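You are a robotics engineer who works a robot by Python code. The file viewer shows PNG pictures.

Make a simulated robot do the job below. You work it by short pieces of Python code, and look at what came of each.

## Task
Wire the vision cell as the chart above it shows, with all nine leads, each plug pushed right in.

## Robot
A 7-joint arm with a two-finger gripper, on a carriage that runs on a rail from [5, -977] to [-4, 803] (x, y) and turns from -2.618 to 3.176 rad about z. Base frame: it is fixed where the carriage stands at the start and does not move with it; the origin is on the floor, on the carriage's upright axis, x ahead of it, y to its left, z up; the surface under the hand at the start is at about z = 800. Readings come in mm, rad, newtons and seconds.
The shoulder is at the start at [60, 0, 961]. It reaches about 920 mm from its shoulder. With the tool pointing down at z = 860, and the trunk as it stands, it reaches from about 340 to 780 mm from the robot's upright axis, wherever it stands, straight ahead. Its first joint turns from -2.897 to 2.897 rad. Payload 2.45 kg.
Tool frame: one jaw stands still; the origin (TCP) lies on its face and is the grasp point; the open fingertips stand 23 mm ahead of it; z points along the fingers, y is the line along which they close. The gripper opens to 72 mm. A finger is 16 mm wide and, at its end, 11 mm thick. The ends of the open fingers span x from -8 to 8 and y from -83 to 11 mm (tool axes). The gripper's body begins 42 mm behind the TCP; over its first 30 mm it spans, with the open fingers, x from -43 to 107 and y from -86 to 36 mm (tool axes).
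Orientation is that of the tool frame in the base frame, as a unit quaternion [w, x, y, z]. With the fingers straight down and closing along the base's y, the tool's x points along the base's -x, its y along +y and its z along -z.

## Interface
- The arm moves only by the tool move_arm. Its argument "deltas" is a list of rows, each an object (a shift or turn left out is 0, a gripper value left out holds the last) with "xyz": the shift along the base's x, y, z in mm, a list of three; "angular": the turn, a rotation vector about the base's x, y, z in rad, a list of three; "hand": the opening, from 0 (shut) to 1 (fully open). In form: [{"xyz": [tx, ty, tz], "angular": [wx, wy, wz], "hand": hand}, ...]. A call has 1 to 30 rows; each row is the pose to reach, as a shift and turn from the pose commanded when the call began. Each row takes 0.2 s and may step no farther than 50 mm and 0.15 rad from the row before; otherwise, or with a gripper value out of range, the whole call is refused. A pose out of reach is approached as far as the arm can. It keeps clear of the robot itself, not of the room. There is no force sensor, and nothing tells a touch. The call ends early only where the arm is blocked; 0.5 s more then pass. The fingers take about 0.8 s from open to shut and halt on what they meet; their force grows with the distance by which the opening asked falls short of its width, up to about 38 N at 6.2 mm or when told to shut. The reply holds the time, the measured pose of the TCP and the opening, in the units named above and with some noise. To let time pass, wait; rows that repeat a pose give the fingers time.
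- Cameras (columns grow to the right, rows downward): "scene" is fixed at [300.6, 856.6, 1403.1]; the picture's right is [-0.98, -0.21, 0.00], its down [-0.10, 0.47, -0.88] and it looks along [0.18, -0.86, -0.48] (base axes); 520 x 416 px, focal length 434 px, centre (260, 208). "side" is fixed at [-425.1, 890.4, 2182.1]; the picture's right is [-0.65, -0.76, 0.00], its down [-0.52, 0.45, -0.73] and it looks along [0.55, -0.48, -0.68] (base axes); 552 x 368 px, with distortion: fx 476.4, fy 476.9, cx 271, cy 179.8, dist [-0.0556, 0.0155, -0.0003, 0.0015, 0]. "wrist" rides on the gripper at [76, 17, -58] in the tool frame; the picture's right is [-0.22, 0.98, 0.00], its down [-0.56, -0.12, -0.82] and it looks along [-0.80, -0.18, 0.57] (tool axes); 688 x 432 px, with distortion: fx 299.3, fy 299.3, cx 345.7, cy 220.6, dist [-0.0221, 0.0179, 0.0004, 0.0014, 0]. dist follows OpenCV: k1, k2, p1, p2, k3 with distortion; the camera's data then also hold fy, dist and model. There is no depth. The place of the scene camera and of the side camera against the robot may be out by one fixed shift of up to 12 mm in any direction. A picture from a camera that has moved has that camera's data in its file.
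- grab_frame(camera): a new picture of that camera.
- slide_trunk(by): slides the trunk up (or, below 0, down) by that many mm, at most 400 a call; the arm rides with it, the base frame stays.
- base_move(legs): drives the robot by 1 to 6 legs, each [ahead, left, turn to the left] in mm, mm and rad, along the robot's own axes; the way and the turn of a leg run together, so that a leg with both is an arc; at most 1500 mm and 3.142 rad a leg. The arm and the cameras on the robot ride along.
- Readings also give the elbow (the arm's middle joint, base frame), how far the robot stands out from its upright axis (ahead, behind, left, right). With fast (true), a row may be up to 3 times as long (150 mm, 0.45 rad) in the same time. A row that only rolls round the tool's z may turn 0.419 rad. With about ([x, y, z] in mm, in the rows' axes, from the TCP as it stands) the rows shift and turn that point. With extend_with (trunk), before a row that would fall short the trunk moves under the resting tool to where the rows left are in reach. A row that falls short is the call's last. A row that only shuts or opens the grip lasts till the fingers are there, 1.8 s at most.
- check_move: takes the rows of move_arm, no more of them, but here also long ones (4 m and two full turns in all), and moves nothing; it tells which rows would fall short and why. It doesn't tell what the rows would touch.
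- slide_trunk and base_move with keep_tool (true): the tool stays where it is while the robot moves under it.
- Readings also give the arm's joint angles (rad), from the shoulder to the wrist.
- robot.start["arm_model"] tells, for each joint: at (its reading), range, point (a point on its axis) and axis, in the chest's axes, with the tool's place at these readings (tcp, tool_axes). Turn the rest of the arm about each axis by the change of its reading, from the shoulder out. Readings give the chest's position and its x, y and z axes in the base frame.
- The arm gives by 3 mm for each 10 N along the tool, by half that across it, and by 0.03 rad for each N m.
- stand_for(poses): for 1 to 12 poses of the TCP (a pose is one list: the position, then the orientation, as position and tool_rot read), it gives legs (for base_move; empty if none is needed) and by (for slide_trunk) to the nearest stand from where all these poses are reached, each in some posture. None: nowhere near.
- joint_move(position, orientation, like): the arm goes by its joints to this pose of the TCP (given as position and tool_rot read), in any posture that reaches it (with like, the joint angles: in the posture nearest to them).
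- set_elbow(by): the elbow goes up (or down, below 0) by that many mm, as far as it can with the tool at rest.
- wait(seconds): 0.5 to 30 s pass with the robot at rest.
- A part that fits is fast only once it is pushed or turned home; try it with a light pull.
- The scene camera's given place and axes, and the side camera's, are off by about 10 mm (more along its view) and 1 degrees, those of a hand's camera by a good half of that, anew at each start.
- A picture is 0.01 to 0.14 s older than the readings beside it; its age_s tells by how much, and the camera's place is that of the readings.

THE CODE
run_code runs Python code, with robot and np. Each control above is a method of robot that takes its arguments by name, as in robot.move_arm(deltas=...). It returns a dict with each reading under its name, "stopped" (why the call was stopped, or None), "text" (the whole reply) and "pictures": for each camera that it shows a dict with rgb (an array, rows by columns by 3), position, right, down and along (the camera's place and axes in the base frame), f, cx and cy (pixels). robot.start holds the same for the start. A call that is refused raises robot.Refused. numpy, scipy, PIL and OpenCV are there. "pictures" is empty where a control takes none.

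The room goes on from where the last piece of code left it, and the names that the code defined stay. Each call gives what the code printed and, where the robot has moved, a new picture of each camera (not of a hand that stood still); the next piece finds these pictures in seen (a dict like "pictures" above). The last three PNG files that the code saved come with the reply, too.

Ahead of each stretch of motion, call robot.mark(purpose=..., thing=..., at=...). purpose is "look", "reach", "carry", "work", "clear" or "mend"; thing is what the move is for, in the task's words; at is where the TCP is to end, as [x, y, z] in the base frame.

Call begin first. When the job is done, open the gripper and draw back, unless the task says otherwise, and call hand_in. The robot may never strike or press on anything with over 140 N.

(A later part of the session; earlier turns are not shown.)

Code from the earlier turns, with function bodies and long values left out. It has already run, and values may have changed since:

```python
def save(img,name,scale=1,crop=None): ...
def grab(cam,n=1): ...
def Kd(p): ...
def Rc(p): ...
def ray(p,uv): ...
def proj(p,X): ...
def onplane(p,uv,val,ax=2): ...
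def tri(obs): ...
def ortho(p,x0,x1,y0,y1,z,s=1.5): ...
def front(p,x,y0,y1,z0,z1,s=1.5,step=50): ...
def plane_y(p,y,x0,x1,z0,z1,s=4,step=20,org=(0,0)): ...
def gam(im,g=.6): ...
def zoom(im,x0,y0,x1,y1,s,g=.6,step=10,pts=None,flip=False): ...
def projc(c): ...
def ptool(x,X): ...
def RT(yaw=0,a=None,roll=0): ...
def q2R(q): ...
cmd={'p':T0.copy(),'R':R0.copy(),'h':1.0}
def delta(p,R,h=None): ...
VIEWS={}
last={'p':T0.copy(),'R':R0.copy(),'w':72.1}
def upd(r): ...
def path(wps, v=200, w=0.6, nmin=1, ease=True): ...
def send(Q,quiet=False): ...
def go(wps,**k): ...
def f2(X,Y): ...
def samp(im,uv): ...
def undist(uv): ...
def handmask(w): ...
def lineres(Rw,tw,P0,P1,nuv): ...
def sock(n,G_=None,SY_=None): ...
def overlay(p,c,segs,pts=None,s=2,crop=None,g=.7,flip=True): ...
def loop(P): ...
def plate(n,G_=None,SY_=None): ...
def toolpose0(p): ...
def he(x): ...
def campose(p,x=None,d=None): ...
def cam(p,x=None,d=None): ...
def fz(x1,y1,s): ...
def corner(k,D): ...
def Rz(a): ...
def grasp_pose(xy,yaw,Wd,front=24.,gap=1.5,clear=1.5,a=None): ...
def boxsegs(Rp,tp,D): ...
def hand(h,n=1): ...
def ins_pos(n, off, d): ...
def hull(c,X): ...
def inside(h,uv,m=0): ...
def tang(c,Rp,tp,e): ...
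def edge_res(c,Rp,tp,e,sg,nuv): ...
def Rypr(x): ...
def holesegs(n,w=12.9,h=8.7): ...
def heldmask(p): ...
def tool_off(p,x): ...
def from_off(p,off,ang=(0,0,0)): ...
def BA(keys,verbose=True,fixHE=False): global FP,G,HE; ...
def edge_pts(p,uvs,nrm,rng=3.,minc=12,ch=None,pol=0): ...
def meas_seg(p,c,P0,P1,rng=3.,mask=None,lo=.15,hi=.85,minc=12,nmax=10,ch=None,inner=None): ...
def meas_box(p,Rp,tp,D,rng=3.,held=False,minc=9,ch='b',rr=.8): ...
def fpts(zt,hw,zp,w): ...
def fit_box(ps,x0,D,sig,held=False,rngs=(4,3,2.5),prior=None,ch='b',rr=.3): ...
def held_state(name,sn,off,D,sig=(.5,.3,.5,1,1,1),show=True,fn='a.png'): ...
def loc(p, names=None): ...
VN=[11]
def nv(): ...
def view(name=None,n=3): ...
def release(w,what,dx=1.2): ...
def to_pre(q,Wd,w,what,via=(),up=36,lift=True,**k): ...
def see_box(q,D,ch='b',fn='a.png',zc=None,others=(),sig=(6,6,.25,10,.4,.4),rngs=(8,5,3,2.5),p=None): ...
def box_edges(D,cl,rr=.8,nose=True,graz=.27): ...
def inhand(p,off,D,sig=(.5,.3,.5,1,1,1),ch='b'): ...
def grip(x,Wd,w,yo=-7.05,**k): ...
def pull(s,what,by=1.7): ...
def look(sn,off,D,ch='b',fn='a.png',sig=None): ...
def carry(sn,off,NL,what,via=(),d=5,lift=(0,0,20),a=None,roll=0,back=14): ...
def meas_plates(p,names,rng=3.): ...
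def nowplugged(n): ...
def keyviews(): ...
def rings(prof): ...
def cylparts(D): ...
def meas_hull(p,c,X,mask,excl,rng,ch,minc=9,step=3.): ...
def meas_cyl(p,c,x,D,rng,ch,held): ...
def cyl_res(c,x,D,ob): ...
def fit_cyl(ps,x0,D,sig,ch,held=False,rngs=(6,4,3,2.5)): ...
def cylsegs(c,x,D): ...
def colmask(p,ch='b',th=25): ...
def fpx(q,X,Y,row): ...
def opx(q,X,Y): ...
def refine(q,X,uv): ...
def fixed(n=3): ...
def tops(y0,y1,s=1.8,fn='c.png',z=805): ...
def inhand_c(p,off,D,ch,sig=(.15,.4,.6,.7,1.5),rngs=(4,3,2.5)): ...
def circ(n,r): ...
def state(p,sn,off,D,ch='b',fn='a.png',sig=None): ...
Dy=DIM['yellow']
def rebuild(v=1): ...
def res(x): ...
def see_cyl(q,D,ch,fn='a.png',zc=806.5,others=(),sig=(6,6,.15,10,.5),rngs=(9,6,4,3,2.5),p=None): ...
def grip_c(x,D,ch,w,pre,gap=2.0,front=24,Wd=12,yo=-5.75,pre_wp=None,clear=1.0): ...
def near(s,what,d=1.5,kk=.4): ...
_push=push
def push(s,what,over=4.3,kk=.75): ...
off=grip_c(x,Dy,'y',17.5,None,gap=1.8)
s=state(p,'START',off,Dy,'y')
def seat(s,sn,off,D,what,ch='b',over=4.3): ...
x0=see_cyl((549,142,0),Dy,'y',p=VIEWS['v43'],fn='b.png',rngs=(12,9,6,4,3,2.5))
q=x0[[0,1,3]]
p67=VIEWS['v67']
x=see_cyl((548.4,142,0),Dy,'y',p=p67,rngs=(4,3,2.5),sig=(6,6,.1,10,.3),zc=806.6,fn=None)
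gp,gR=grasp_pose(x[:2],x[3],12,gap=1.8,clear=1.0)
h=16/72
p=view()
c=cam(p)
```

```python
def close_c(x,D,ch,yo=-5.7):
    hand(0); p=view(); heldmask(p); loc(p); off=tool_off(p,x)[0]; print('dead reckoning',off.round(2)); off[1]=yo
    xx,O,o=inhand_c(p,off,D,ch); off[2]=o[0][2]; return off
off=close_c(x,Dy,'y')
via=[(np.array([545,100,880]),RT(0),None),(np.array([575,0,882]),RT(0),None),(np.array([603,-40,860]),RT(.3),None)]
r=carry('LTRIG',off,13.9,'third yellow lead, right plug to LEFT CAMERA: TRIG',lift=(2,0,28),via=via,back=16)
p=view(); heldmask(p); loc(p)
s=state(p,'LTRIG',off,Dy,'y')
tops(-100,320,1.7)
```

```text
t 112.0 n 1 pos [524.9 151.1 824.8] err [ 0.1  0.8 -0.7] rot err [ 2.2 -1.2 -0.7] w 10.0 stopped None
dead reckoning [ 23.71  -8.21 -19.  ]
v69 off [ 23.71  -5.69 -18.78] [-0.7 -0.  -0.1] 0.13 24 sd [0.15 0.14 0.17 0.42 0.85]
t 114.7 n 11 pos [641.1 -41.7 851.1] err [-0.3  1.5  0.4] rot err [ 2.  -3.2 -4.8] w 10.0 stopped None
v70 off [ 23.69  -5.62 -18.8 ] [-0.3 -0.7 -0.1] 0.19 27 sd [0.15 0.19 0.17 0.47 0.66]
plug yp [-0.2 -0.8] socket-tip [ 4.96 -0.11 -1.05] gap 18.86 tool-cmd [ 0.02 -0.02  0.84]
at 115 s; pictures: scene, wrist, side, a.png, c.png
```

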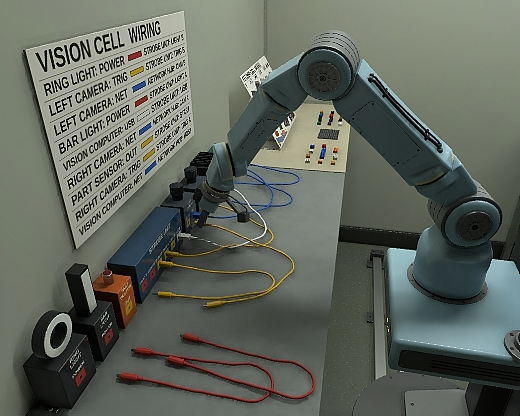

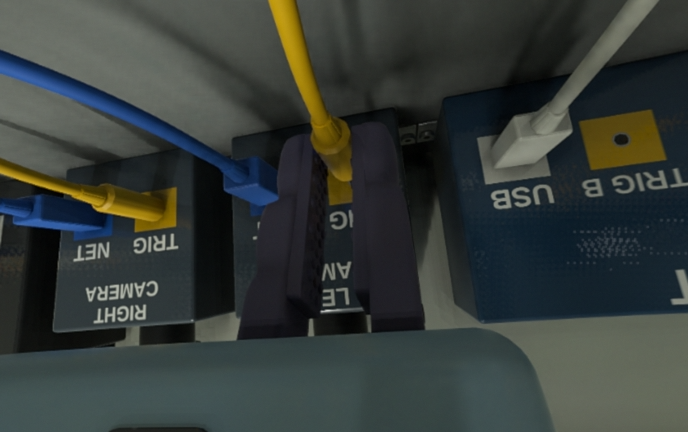

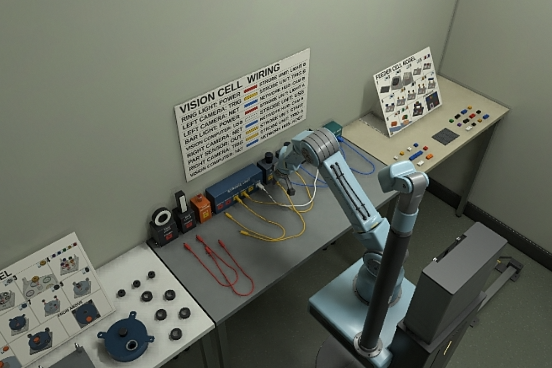

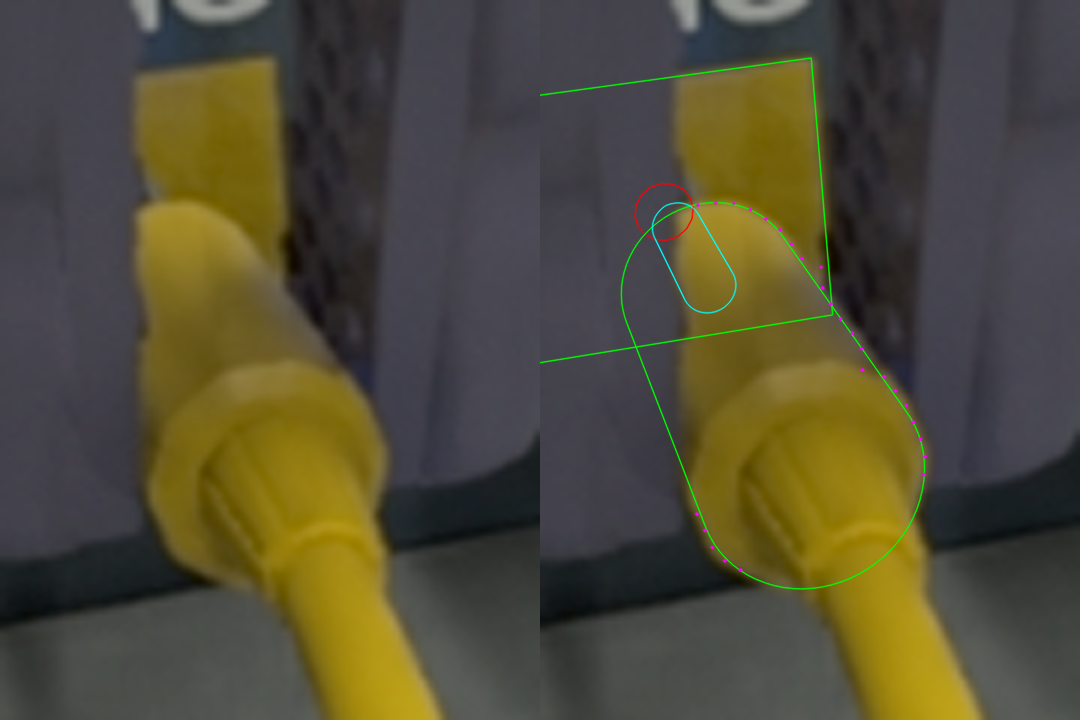

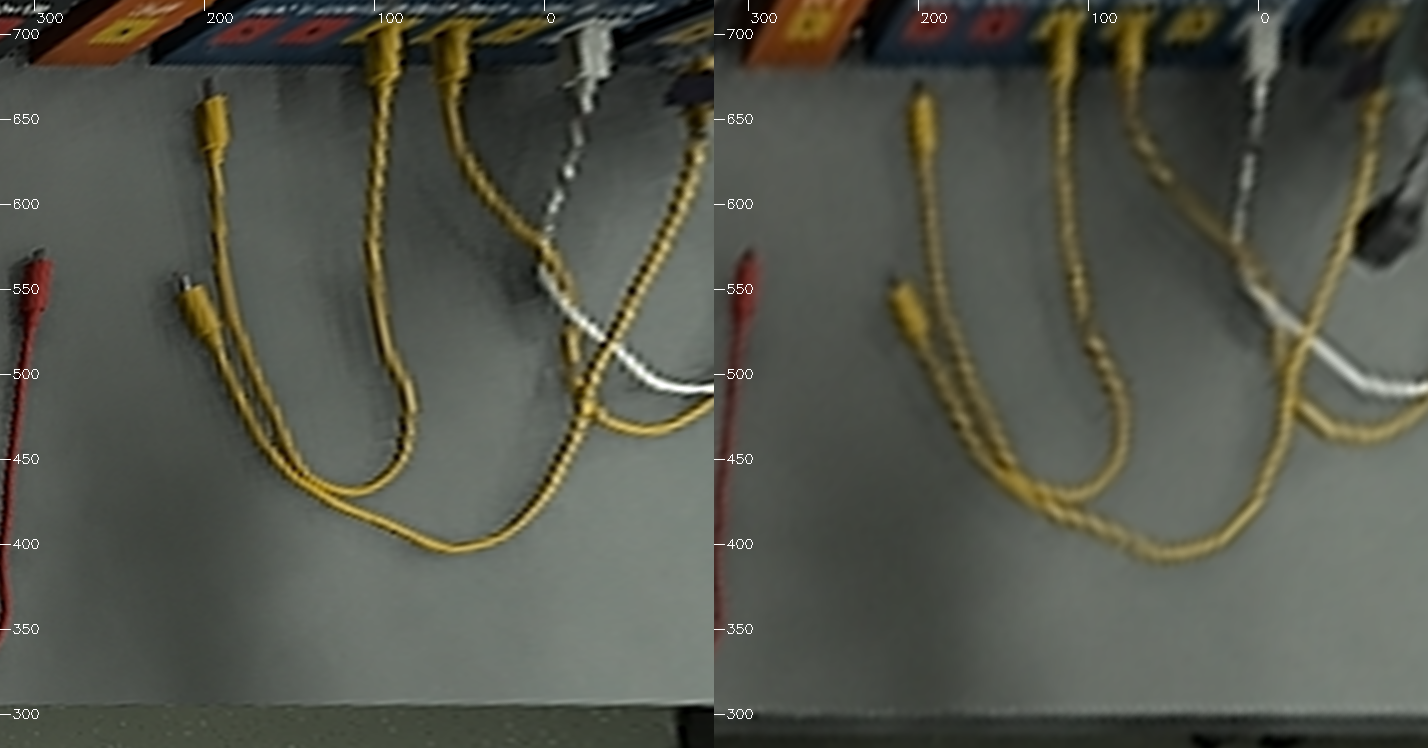

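```python
def push(s,what,over=4.3): return _push(s,what,over,np.array([0,.75,.3]))
s['df'][2]+=.4
s2=seat(s,'LTRIG',off,Dy,'yellow plug in LEFT CAMERA: TRIG','y')
tops(20,320,2.2)
```

```text
t 116.4 n 7 pos [659.6 -42.3 851.4] err [-5.   0.9  1.1] rot err [ 0.4  5.1 -7.2] w 10.0 stopped None
v71 off [ 23.68  -5.58 -18.8 ] [-0.2 -0.3 -0.1] 0.16 26 sd [0.16 0.22 0.17 0.5  0.63]
plug yp [-0.2 -0.1] socket-tip [-13.08  -0.1   -0.47] gap 0.82 tool-cmd [-4.98  0.05  0.97]
t 117.0 n 2 pos [659.3 -42.4 851.1] err [1.4 0.8 0.8] rot err [ 1.5 -5.1 -2.9] w 10.0 stopped None
v72 off [ 23.69  -5.88 -18.84] [-0.9 -0.7 -0.1] 0.22 27 sd [0.15 0.14 0.17 0.42 0.82]
plug yp [-0.8 -0.9] socket-tip [-13.04   0.36  -0.59] gap 0.85 tool-cmd [ 1.51 -0.04  0.76]
moved under pull 0.03
at 117 s; pictures: scene, wrist, side, a.png, c.png
```

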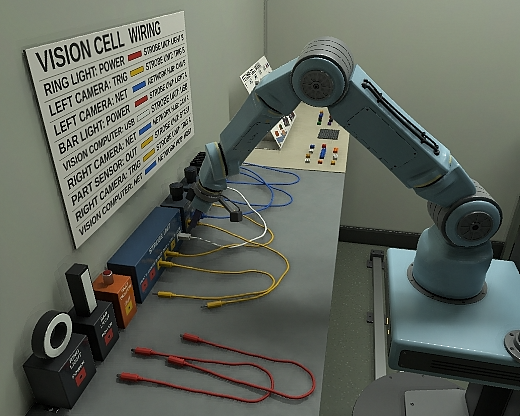

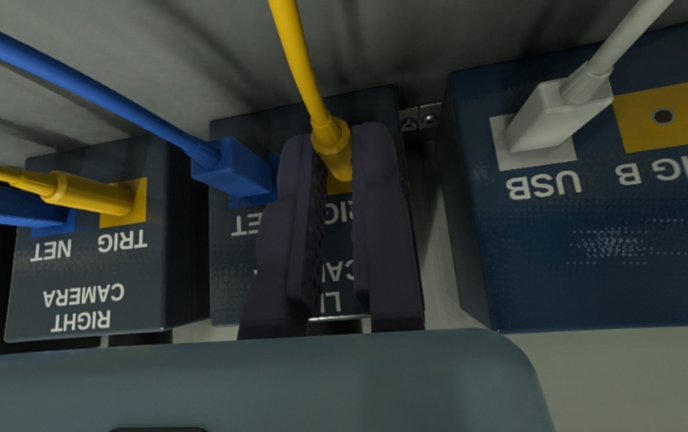

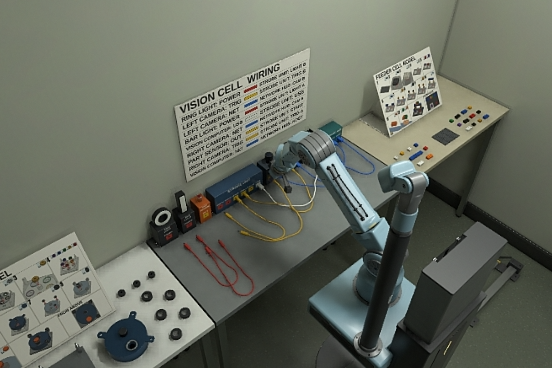

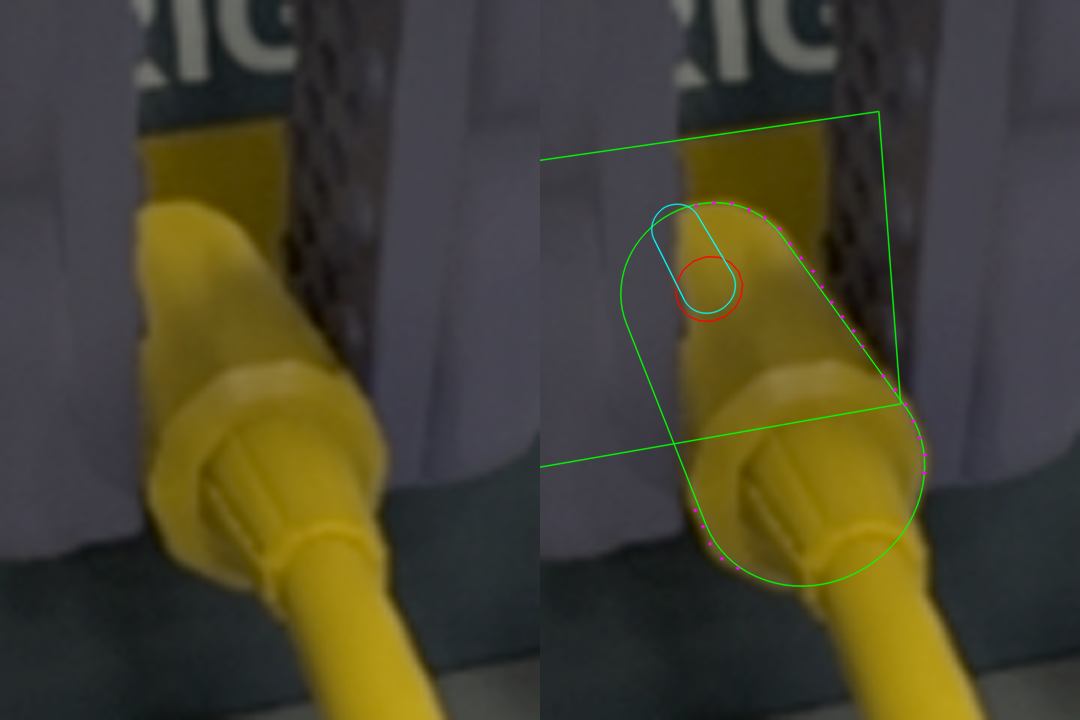

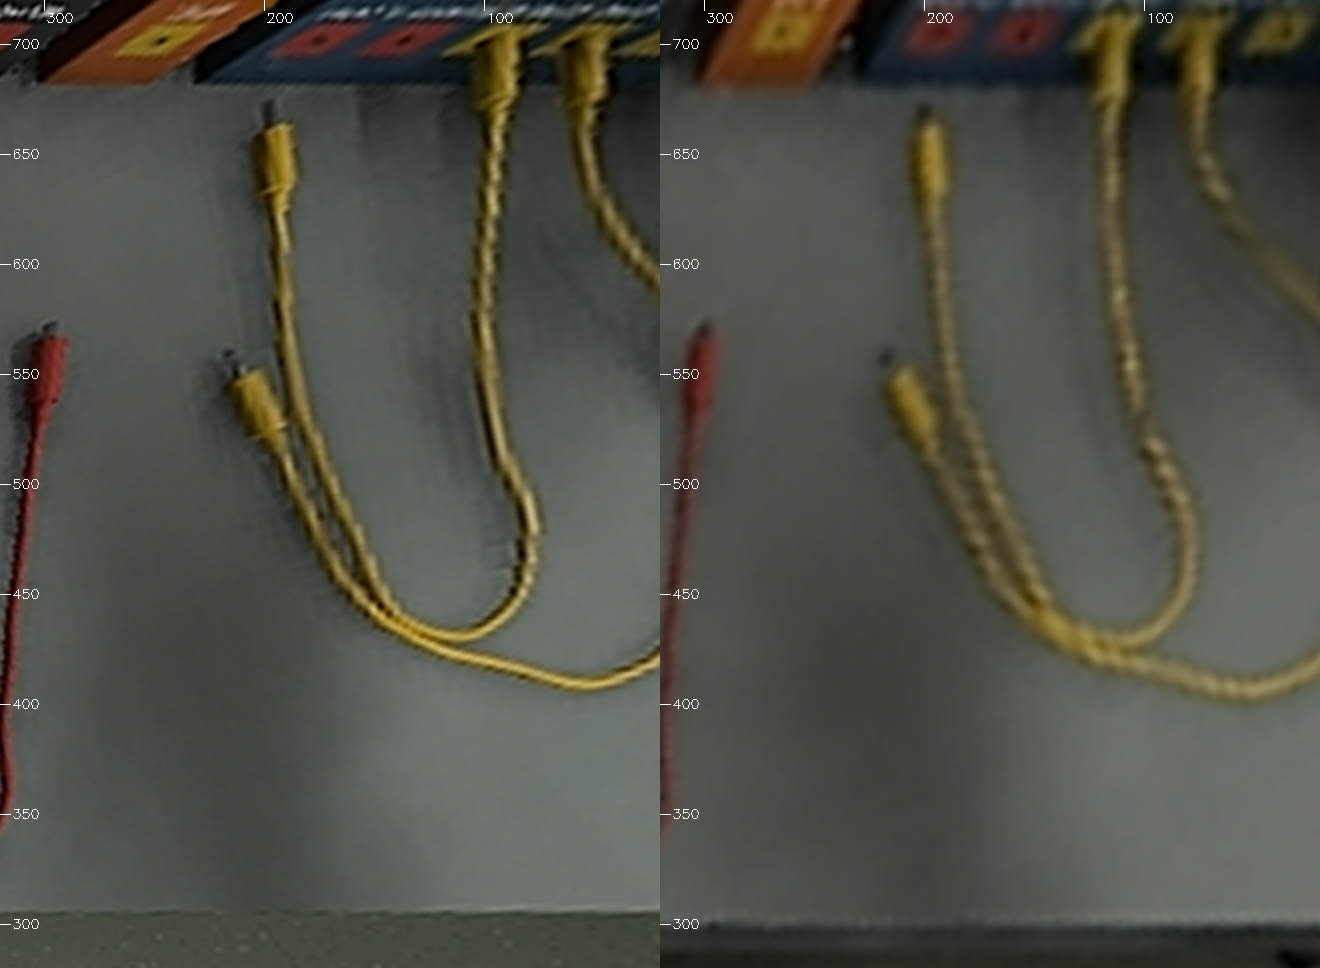

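```python
nowplugged('LTRIG')
release(16.5,'yellow plug in LEFT CAMERA: TRIG')
q=(549.5,212,25)
r=to_pre(q,12,16,'third yellow lead, left plug (STROBE UNIT: TRIG B)',via=[(np.array([580,70,884]),RT(8),None)])
x=see_cyl(q,Dy,'y',sig=(6,6,.1,10,.3),zc=806.6)
p=VIEWS['v%d'%VN[0]]; c=cam(p); save(ortho(c,490,640,130,280,802.5,5),'c.png')
```

```text
t 120.3 n 10 pos [510.7 204.2 858.5] err [-0.1  2.  -0.2] rot err [-5.5 -0.2 -2.1] w 16.1 stopped None
v73 plug [548.53 211.01 806.58  25.13   0.01   0.  ] sd [0.37 0.18 0.11 0.38 0.3 ] fit 0.64 49 d [-1.3  0.5 -1.7 -0.5 -0.   0. ]
at 120 s; pictures: scene, wrist, side, a.png, c.png
```

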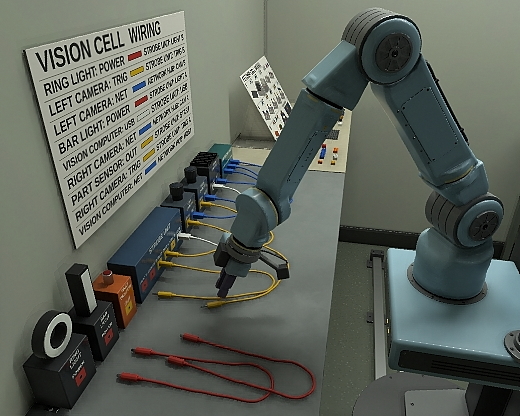

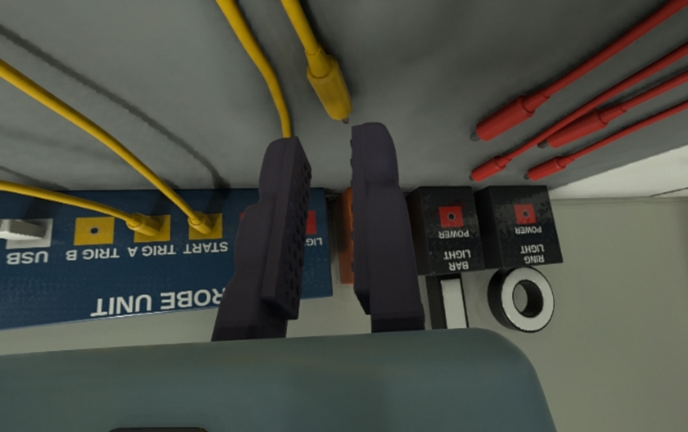

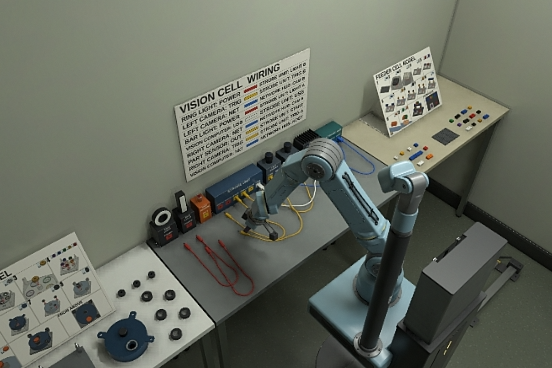

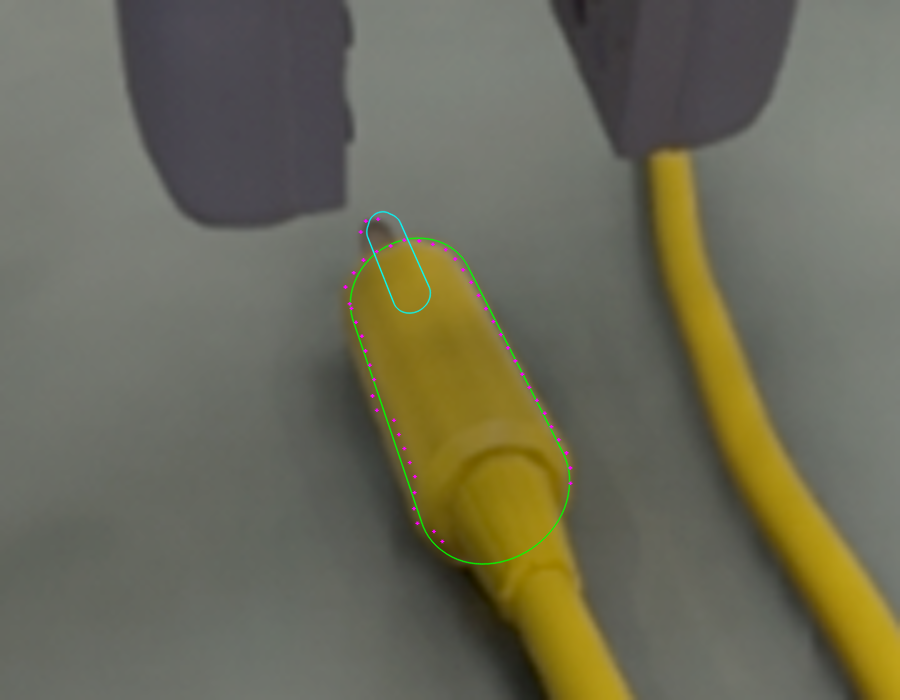

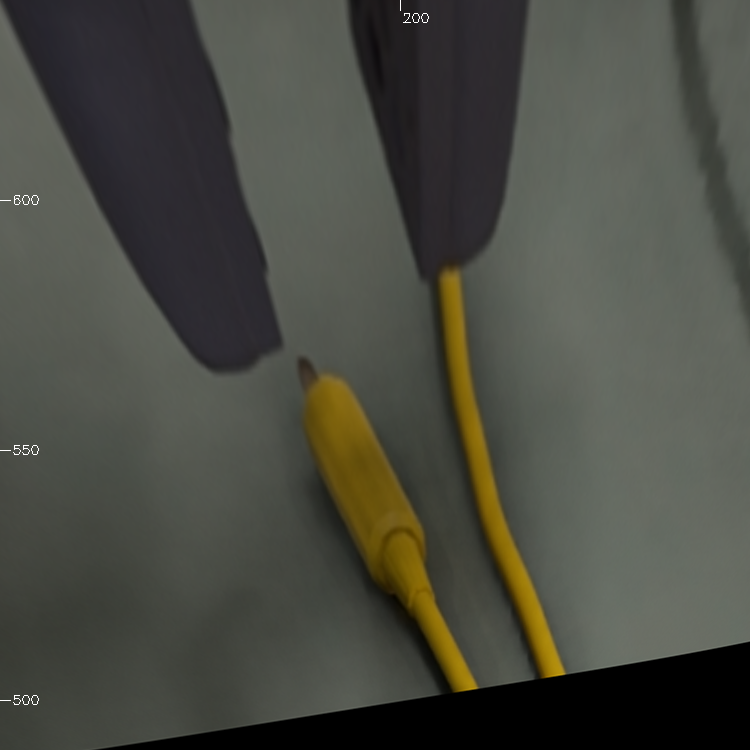

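```python
x[1]+=.3
gp,gR=grasp_pose(x[:2],x[3],12,gap=2.1,clear=1.0); h=cmd['h']
go([(gp-gR[:,2]*12,gR,h),(gp,gR,h)],v=90)
off=close_c(x,Dy,'y')
via=[(np.array([545,150,882]),RT(14),None),(np.array([575,80,884]),RT(3),None),(np.array([612,61,864]),RT(.3),None)]
r=carry('TRIGB',off,13.9,'third yellow lead, left plug to STROBE UNIT: TRIG B',lift=(2,-2,28),via=via,back=12)
p=view(); heldmask(p); loc(p)
s=state(p,'TRIGB',off,Dy,'y')
save(zoom(p['rgb'],40,150,290,260,5,.5,flip=True),'b.png')
```

```text
t 121.4 n 4 pos [523.1 208.6 825.2] err [-0.3  0.2 -0.3] rot err [-5.5 -0.2 -4.3] w 16.1 stopped None
t 122.2 n 1 pos [523.7 209.5 825.4] err [ 0.3  1.1 -0.1] rot err [ 2.2 -1.  -0.4] w 10.3 stopped None
dead reckoning [ 23.53  -7.5  -19.  ]
v74 off [ 23.28  -6.18 -19.36] [-0.4 -2.  -0.1] 0.2 29 sd [0.16 0.16 0.18 0.48 0.8 ]
t 124.6 n 10 pos [641.8  61.8 851.9] err [0.8 2.1 0.6] rot err [ 3.5 -1.2 -2.4] w 10.3 stopped None
v75 off [ 23.48  -6.   -19.61] [ 0.4 -1.9 -0.1] 0.24 29 sd [0.18 0.16 0.17 0.45 0.72]
plug yp [ 0.5 -1.9] socket-tip [ 4.22 -0.5  -1.21] gap 18.11 tool-cmd [0.83 0.57 1.02]
at 125 s; pictures: scene, wrist, side, a.png, b.png
```

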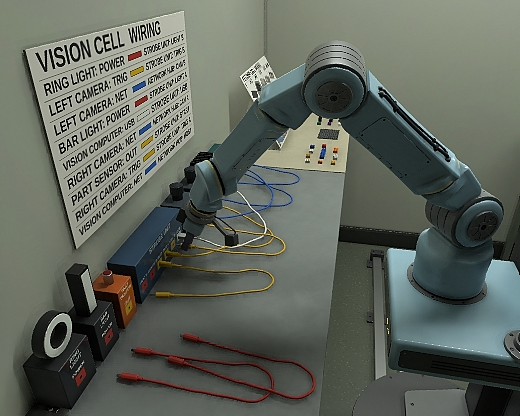

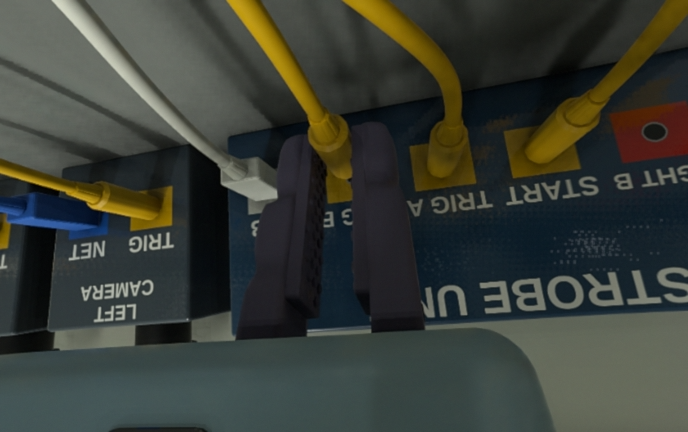

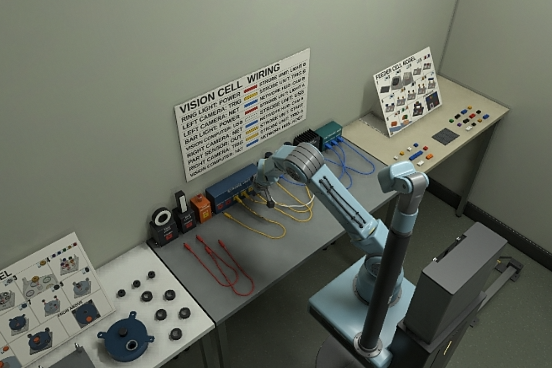

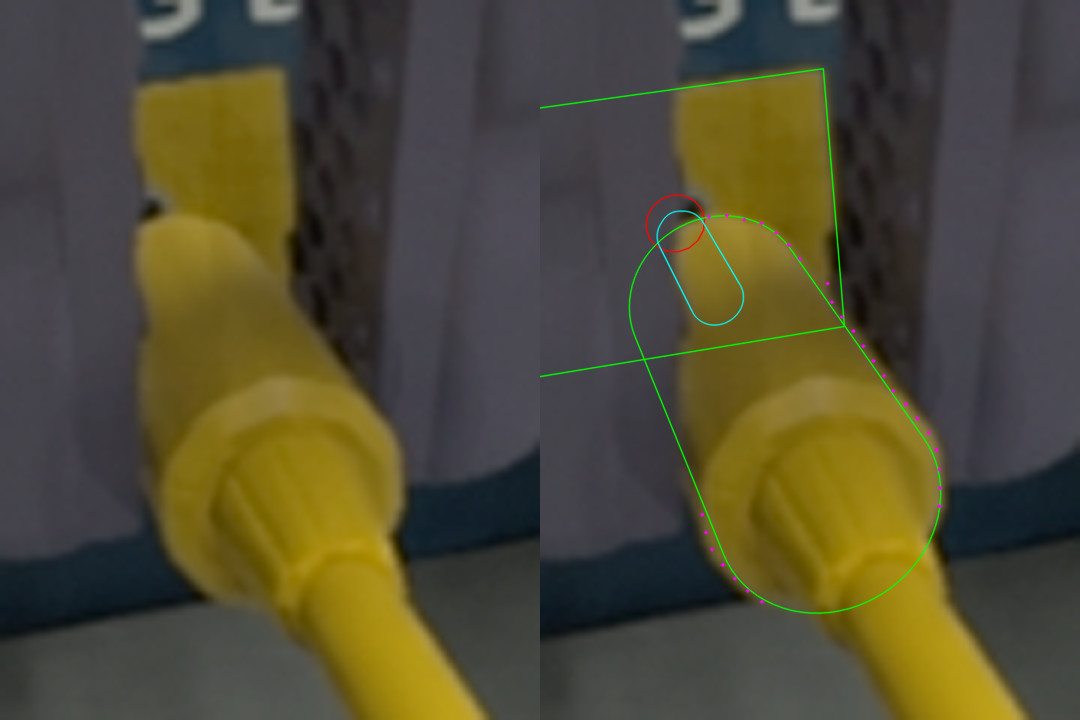

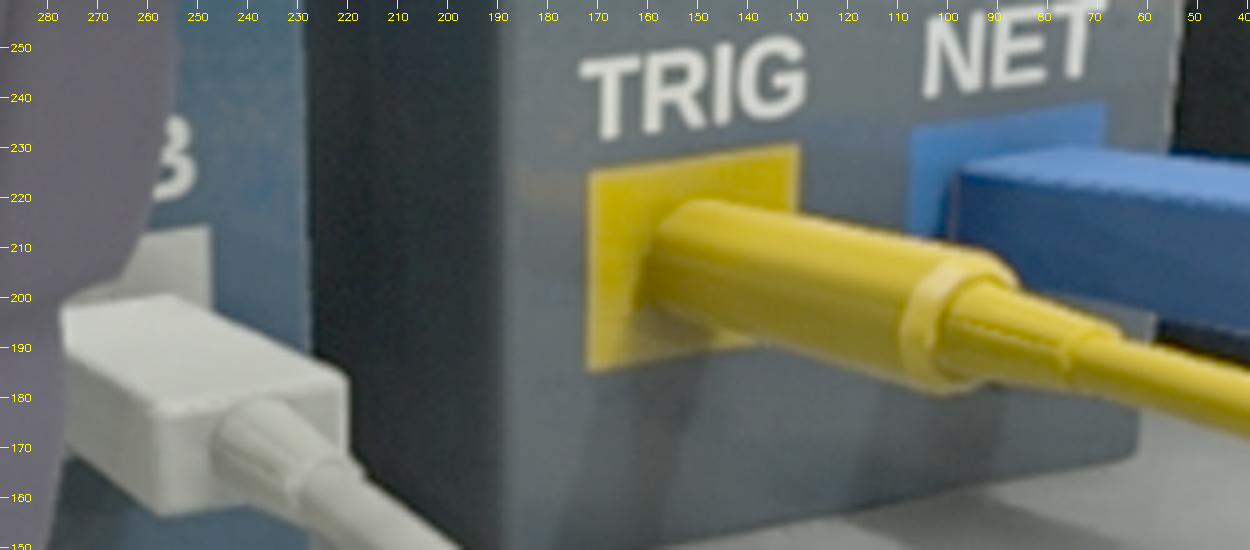

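```python
s['df'][2]+=.45; s['df'][1]-=.05
s2=seat(s,'TRIGB',off,Dy,'yellow plug in STROBE UNIT: TRIG B','y')
tops(100,480,1.9)
```

```text
t 126.4 n 7 pos [660.8  60.5 852.4] err [-3.5  0.8  1.5] rot err [ 3.   7.  -0.5] w 10.3 stopped None
v76 off [ 23.46  -5.82 -19.58] [ 0.8 -1.6 -0.1] 0.3 30 sd [0.2  0.21 0.18 0.63 0.94]
plug yp [ 0.9 -1.3] socket-tip [-15.19  -0.22  -0.35] gap -1.29 tool-cmd [-2.88  0.07  0.85]
t 126.9 n 2 pos [660.6  60.5 852.2] err [0.9 0.8 1.3] rot err [ 3.  -3.2 -0.5] w 10.3 stopped None
v77 off [ 23.46  -5.83 -19.57] [ 0.8 -1.7 -0.1] 0.23 31 sd [0.2  0.21 0.18 0.57 0.75]
plug yp [ 1.  -1.7] socket-tip [-15.17  -0.23  -0.41] gap -1.28 tool-cmd [1.56 0.05 0.67]
moved under pull 0.01
at 127 s; pictures: scene, wrist, side, a.png, c.png
```

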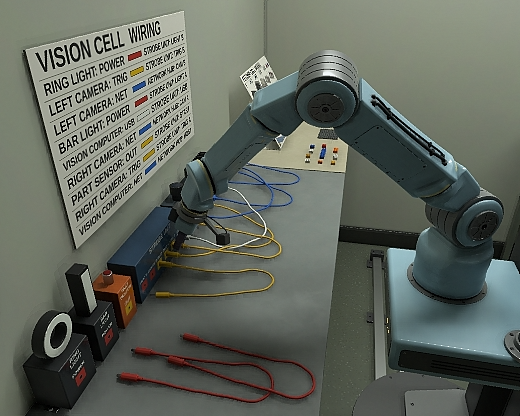

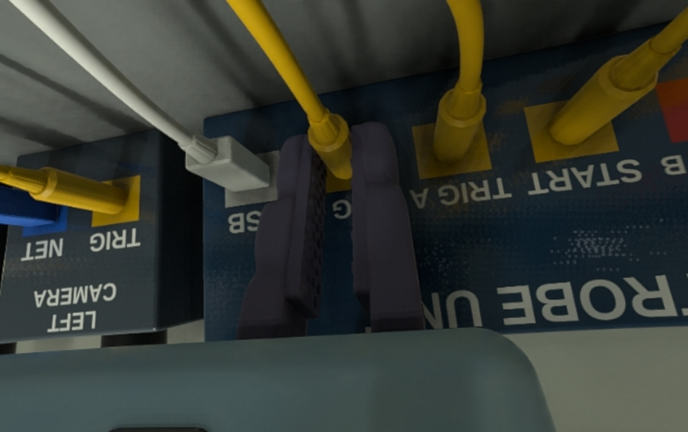

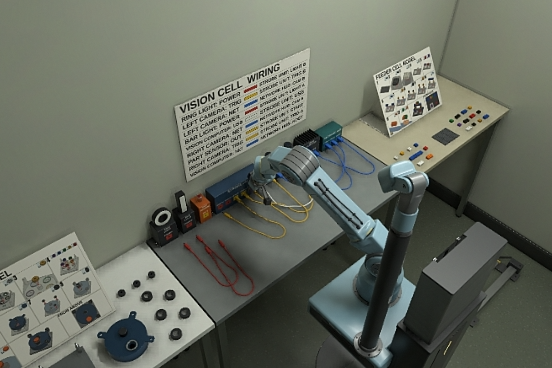

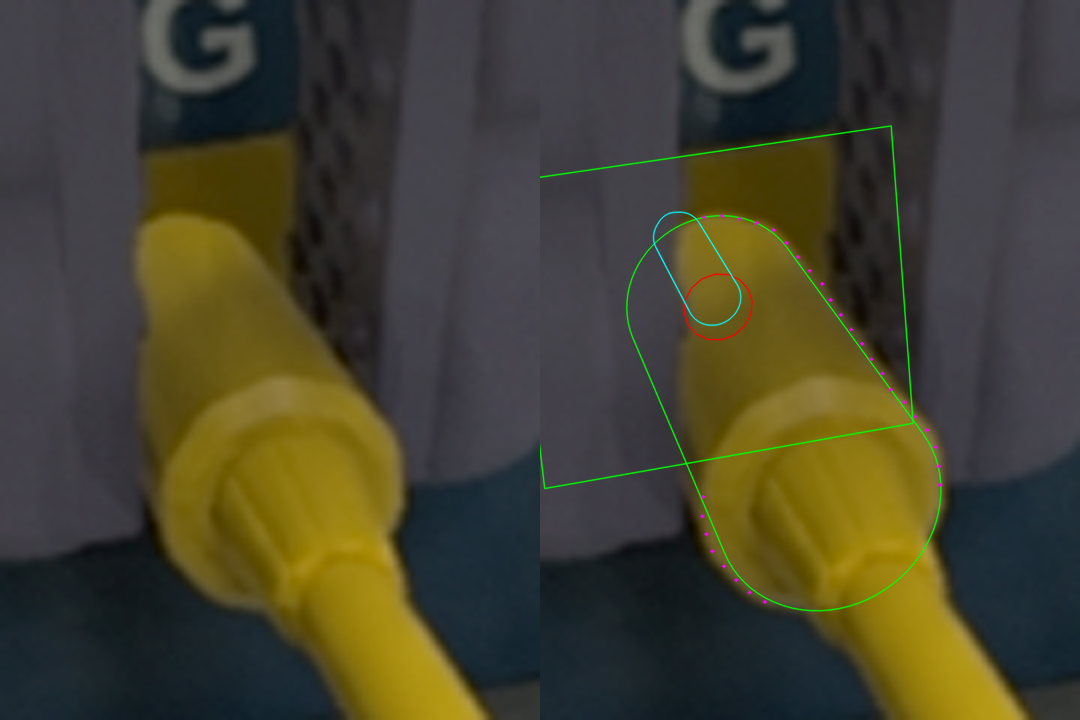

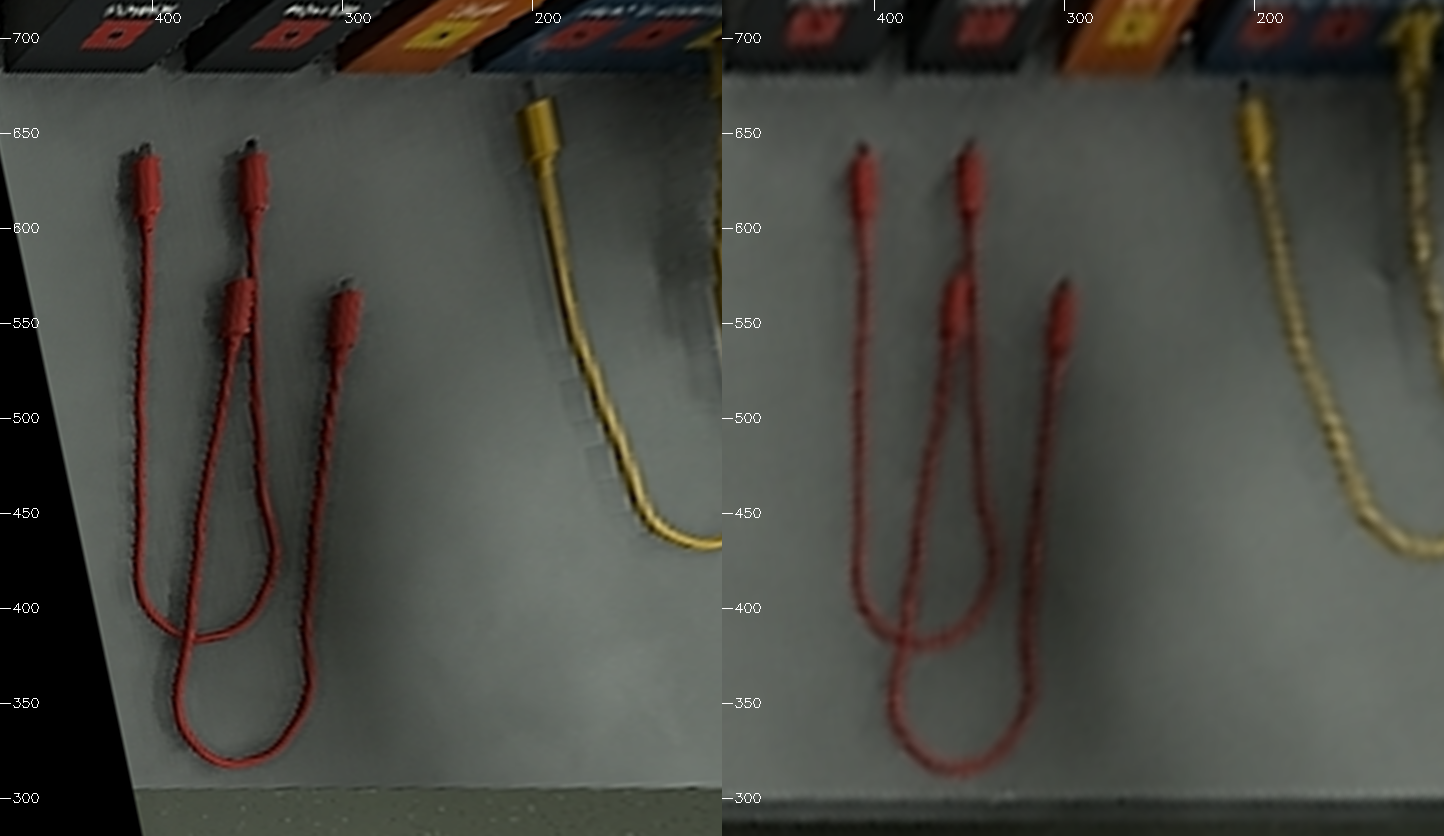

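```python
nowplugged('TRIGB')
release(17,'yellow plug in STROBE UNIT: TRIG B')
q=(664.5,201,12)
r=to_pre(q,12,17,'second yellow lead, left plug (PART SENSOR: OUT)',via=[(np.array([630,130,880]),RT(5),None)])
x=see_cyl(q,Dy,'y',sig=(6,6,.1,10,.3),zc=806.6)
```

```text
t 129.5 n 7 pos [624.6 201.6 860.3] err [0.  1.4 1.6] rot err [-2.1  4.2  1.7] w 16.2 stopped None
v78 plug [661.67 202.26 806.6   12.18   0.21   0.  ] sd [0.27 0.09 0.1  0.26 0.5 ] fit 0.2 55 d [-0.6  0.7  0.6  0.1 -0.2  0.2]
at 129 s; pictures: scene, wrist, side, a.png
```

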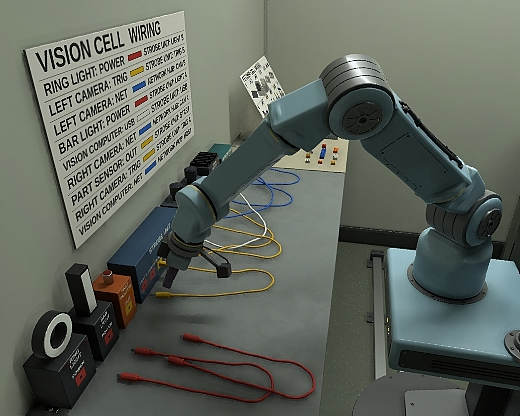

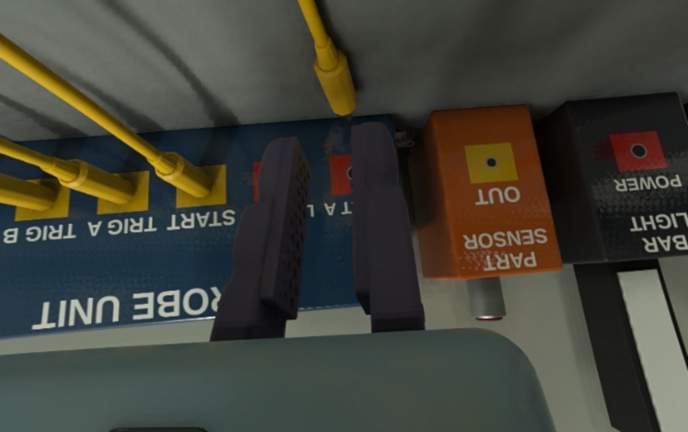

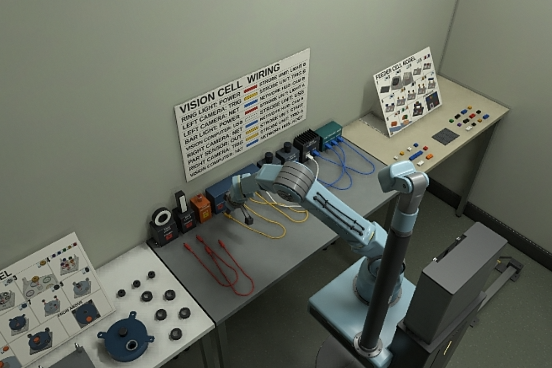

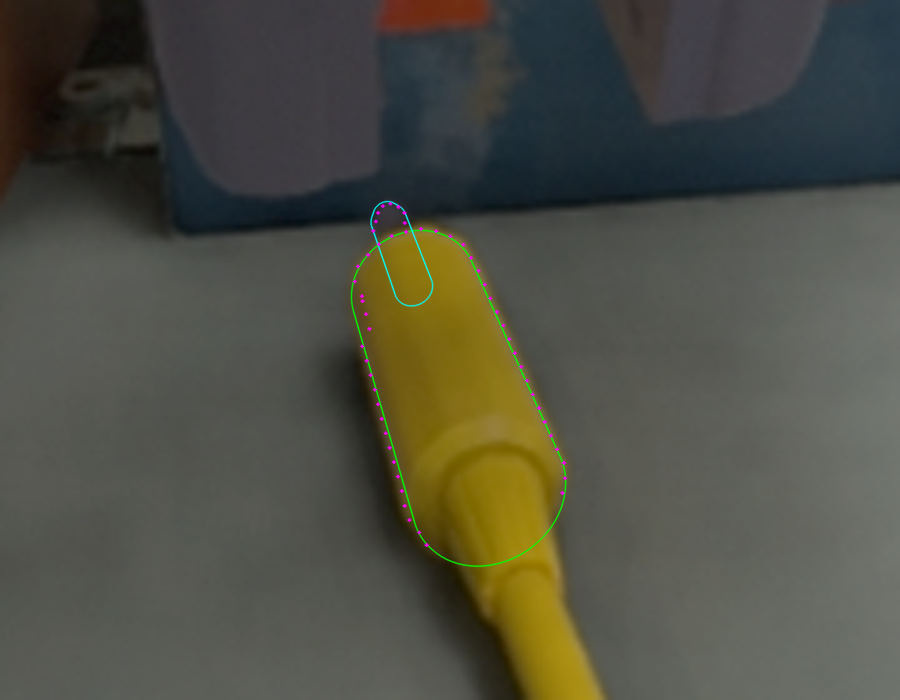

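```python
rebuild(); p78=VIEWS['v78']
x=see_cyl(x[[0,1,3]],Dy,'y',p=p78,sig=(6,6,.1,10,.3),zc=806.6,rngs=(3,2.5),fn=None)
gp,gR=grasp_pose(x[:2],x[3],12,gap=2.0,clear=1.0); h=cmd['h']
go([(gp-gR[:,2]*12,gR,h),(gp,gR,h)],v=90)
off=close_c(x,Dy,'y')
r=carry('SENS',off,13.9,'second yellow lead, left plug to PART SENSOR: OUT',lift=(-4,6,14),back=9)
p=view(); heldmask(p); loc(p)
s=state(p,'SENS',off,Dy,'y')
```

```text
HE [-0.0015  0.0055 -0.0038 -9.908  -6.1463  3.1572] FP [-30.97   7.45  22.75  73.03]
{'x0': (683.7459, 0.1179), 'sl': (-0.0057, 0.0004), 'z0': (831.9031, 0.0846), 'S': (23.9681, 0.0225), 'Sz': (20.0036, 0.0226), 'zs': (0.0003, 0.0002), 'br': (-0.2922, 0.0241), 'by': (-0.0831, 0.0188), 'bw': (-0.0625, 0.0214), 'bb': (-0.072, 0.0186)}
{'RING': 437.67, 'BAR': 350.05, 'SENS': 274.36, 'LIGHTA': 205.7, 'LIGHTB': 167.81, 'START': 129.93, 'TRIGA': 92.02, 'TRIGB': 54.11, 'SUSB': 16.13, 'LTRIG': -48.87, 'LNET': -86.85, 'RTRIG': -150.88, 'RNET': -188.91, 'PCUSB': -262.0, 'PCNET': -300.04, 'CAMA': -376.14, 'CAMB': -414.24, 'HOST': -452.25}
v78 148 med 0.07 d [-0.7  -0.17 -0.03  0.03 -0.03  0.06]
v78 plug [661.45 202.23 806.62  11.49   0.85   0.  ] sd [0.28 0.13 0.11 0.33 0.71] fit 0.27 55 d [-0.7 -0.2 -0.   0.  -0.   0.1]
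t 130.7 n 4 pos [635.3 205.9 824.9] err [-1.   0.6 -0.6] rot err [-2.5  2.2  4.3] w 16.2 stopped None
t 131.4 n 1 pos [635.3 205.9 824.9] err [-1.   0.6 -0.6] rot err [-2.5  2.2  4.3] w 9.9 stopped None
dead reckoning [ 24.7   -7.89 -18.84]
v79 off [ 24.69  -5.7  -18.87] [-0.7 -0.4  0.1] 0.18 24 sd [0.15 0.16 0.2  0.46 0.97]
t 132.8 n 5 pos [637.8 280.1 851.2] err [-0.8  0.   0.3] rot err [-1.7  5.1  2.6] w 9.9 stopped None
v80 off [ 24.68  -5.8  -18.87] [-0.6 -1.5  0. ] 0.17 25 sd [0.15 0.14 0.17 0.48 0.79]
plug yp [-0.2 -1. ] socket-tip [5.15 0.86 0.26] gap 19.04 tool-cmd [ 0.01 -0.87 -0.29]
at 133 s; pictures: scene, wrist, side, a.png
```

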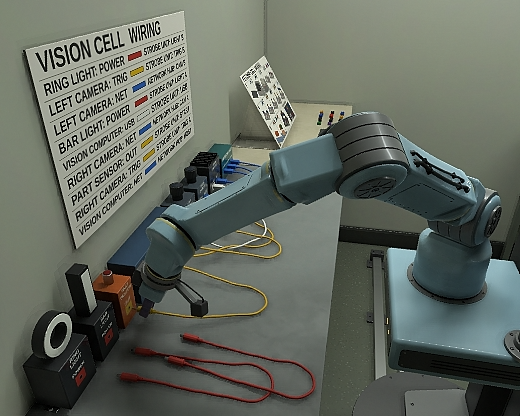

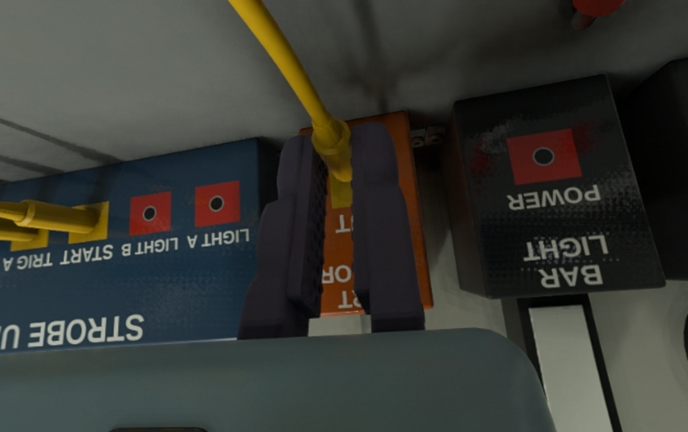

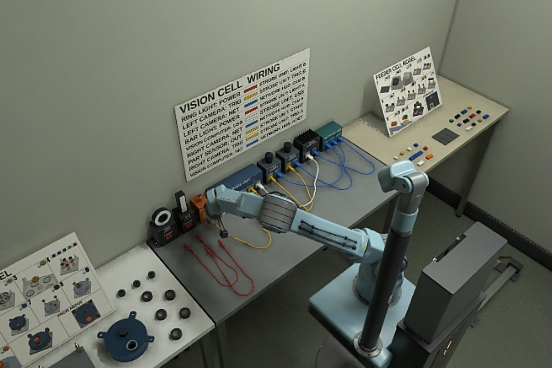

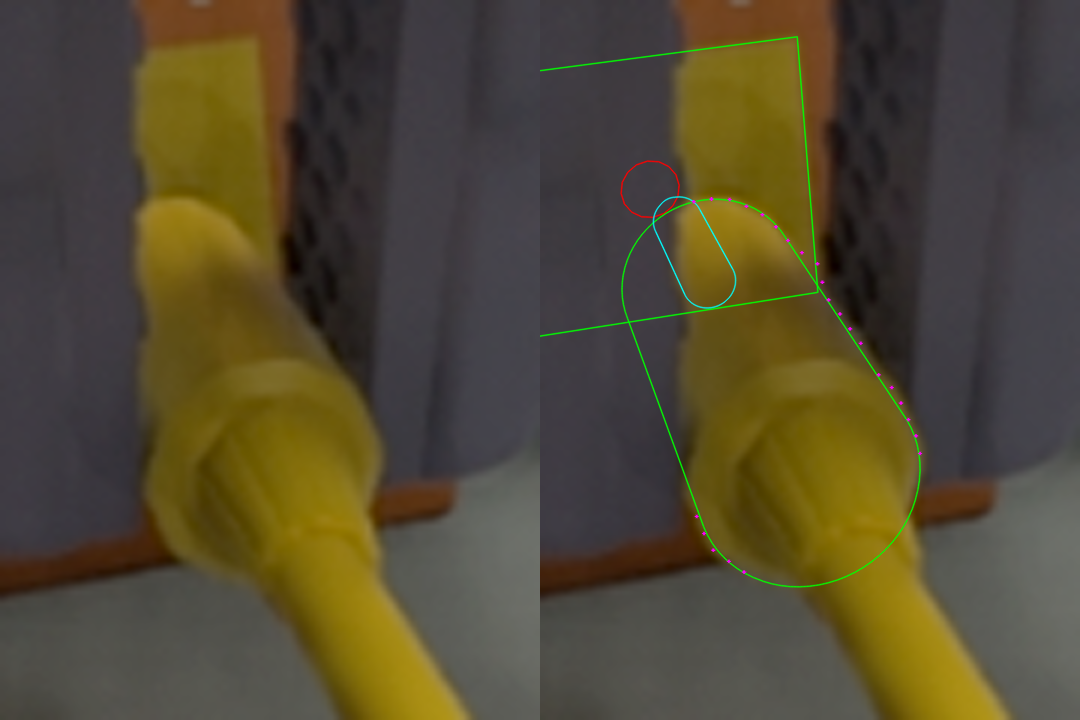

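```python
print(last['r']['text'])
s['df'][2]+=.4; s['df'][1]-=.15
s2=seat(s,'SENS',off,Dy,'yellow plug in PART SENSOR: OUT','y')
tops(100,480,1.9)
```

```text
t: 132.8
position: [637.8, 280.1, 851.2]
tool_rot: [0.214, -0.004, 0.977, 0.0]
width: 9.9
joint angles: [-0.977, 0.956, -0.801, 1.553, 0.684, 0.635, -0.283]
elbow: [277.0, 272.7, 1178.0]
joints allow a turn about the tool's z of: [3.84, -4.014]
trunk travel left (down, up): [-444.0, 146.0]
robot x, y, heading: [-1.5, -1.8, 0.003]
stands out: [657.0, 228.0, 1014.0, 1187.0]
chest position: [0.3, -0.0, 960.9]
chest axes: [[1.0, -0.0001, 0.0], [0.0001, 1.0, 0.0], [0.0, 0.0, 1.0]]
t 134.4 n 7 pos [657.3 281.3 852. ] err [-4.6  1.1  0.6] rot err [ 2.6 17.2  1.5] w 9.9 stopped None
v81 off [ 24.68  -5.8  -18.9 ] [-0.6 -1.5  0. ] 0.17 26 sd [0.15 0.14 0.18 0.48 0.89]
plug yp [-0.3 -0.2] socket-tip [-13.52   0.19  -0.39] gap 0.38 tool-cmd [-4.42 -0.3   0.34]
t 134.9 n 2 pos [657.  281.2 851.6] err [1.2 1.  0.2] rot err [0.2 5.1 3. ] w 9.9 stopped None
v82 off [ 24.68  -5.79 -18.9 ] [-0.6 -1.5 -0. ] 0.19 26 sd [0.16 0.14 0.18 0.48 0.87]
plug yp [-0.2 -1. ] socket-tip [-13.47   0.16  -0.51] gap 0.42 tool-cmd [ 1.39 -0.39 -0.07]
moved under pull 0.04
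at 135 s; pictures: scene, wrist, side, a.png, c.png
```

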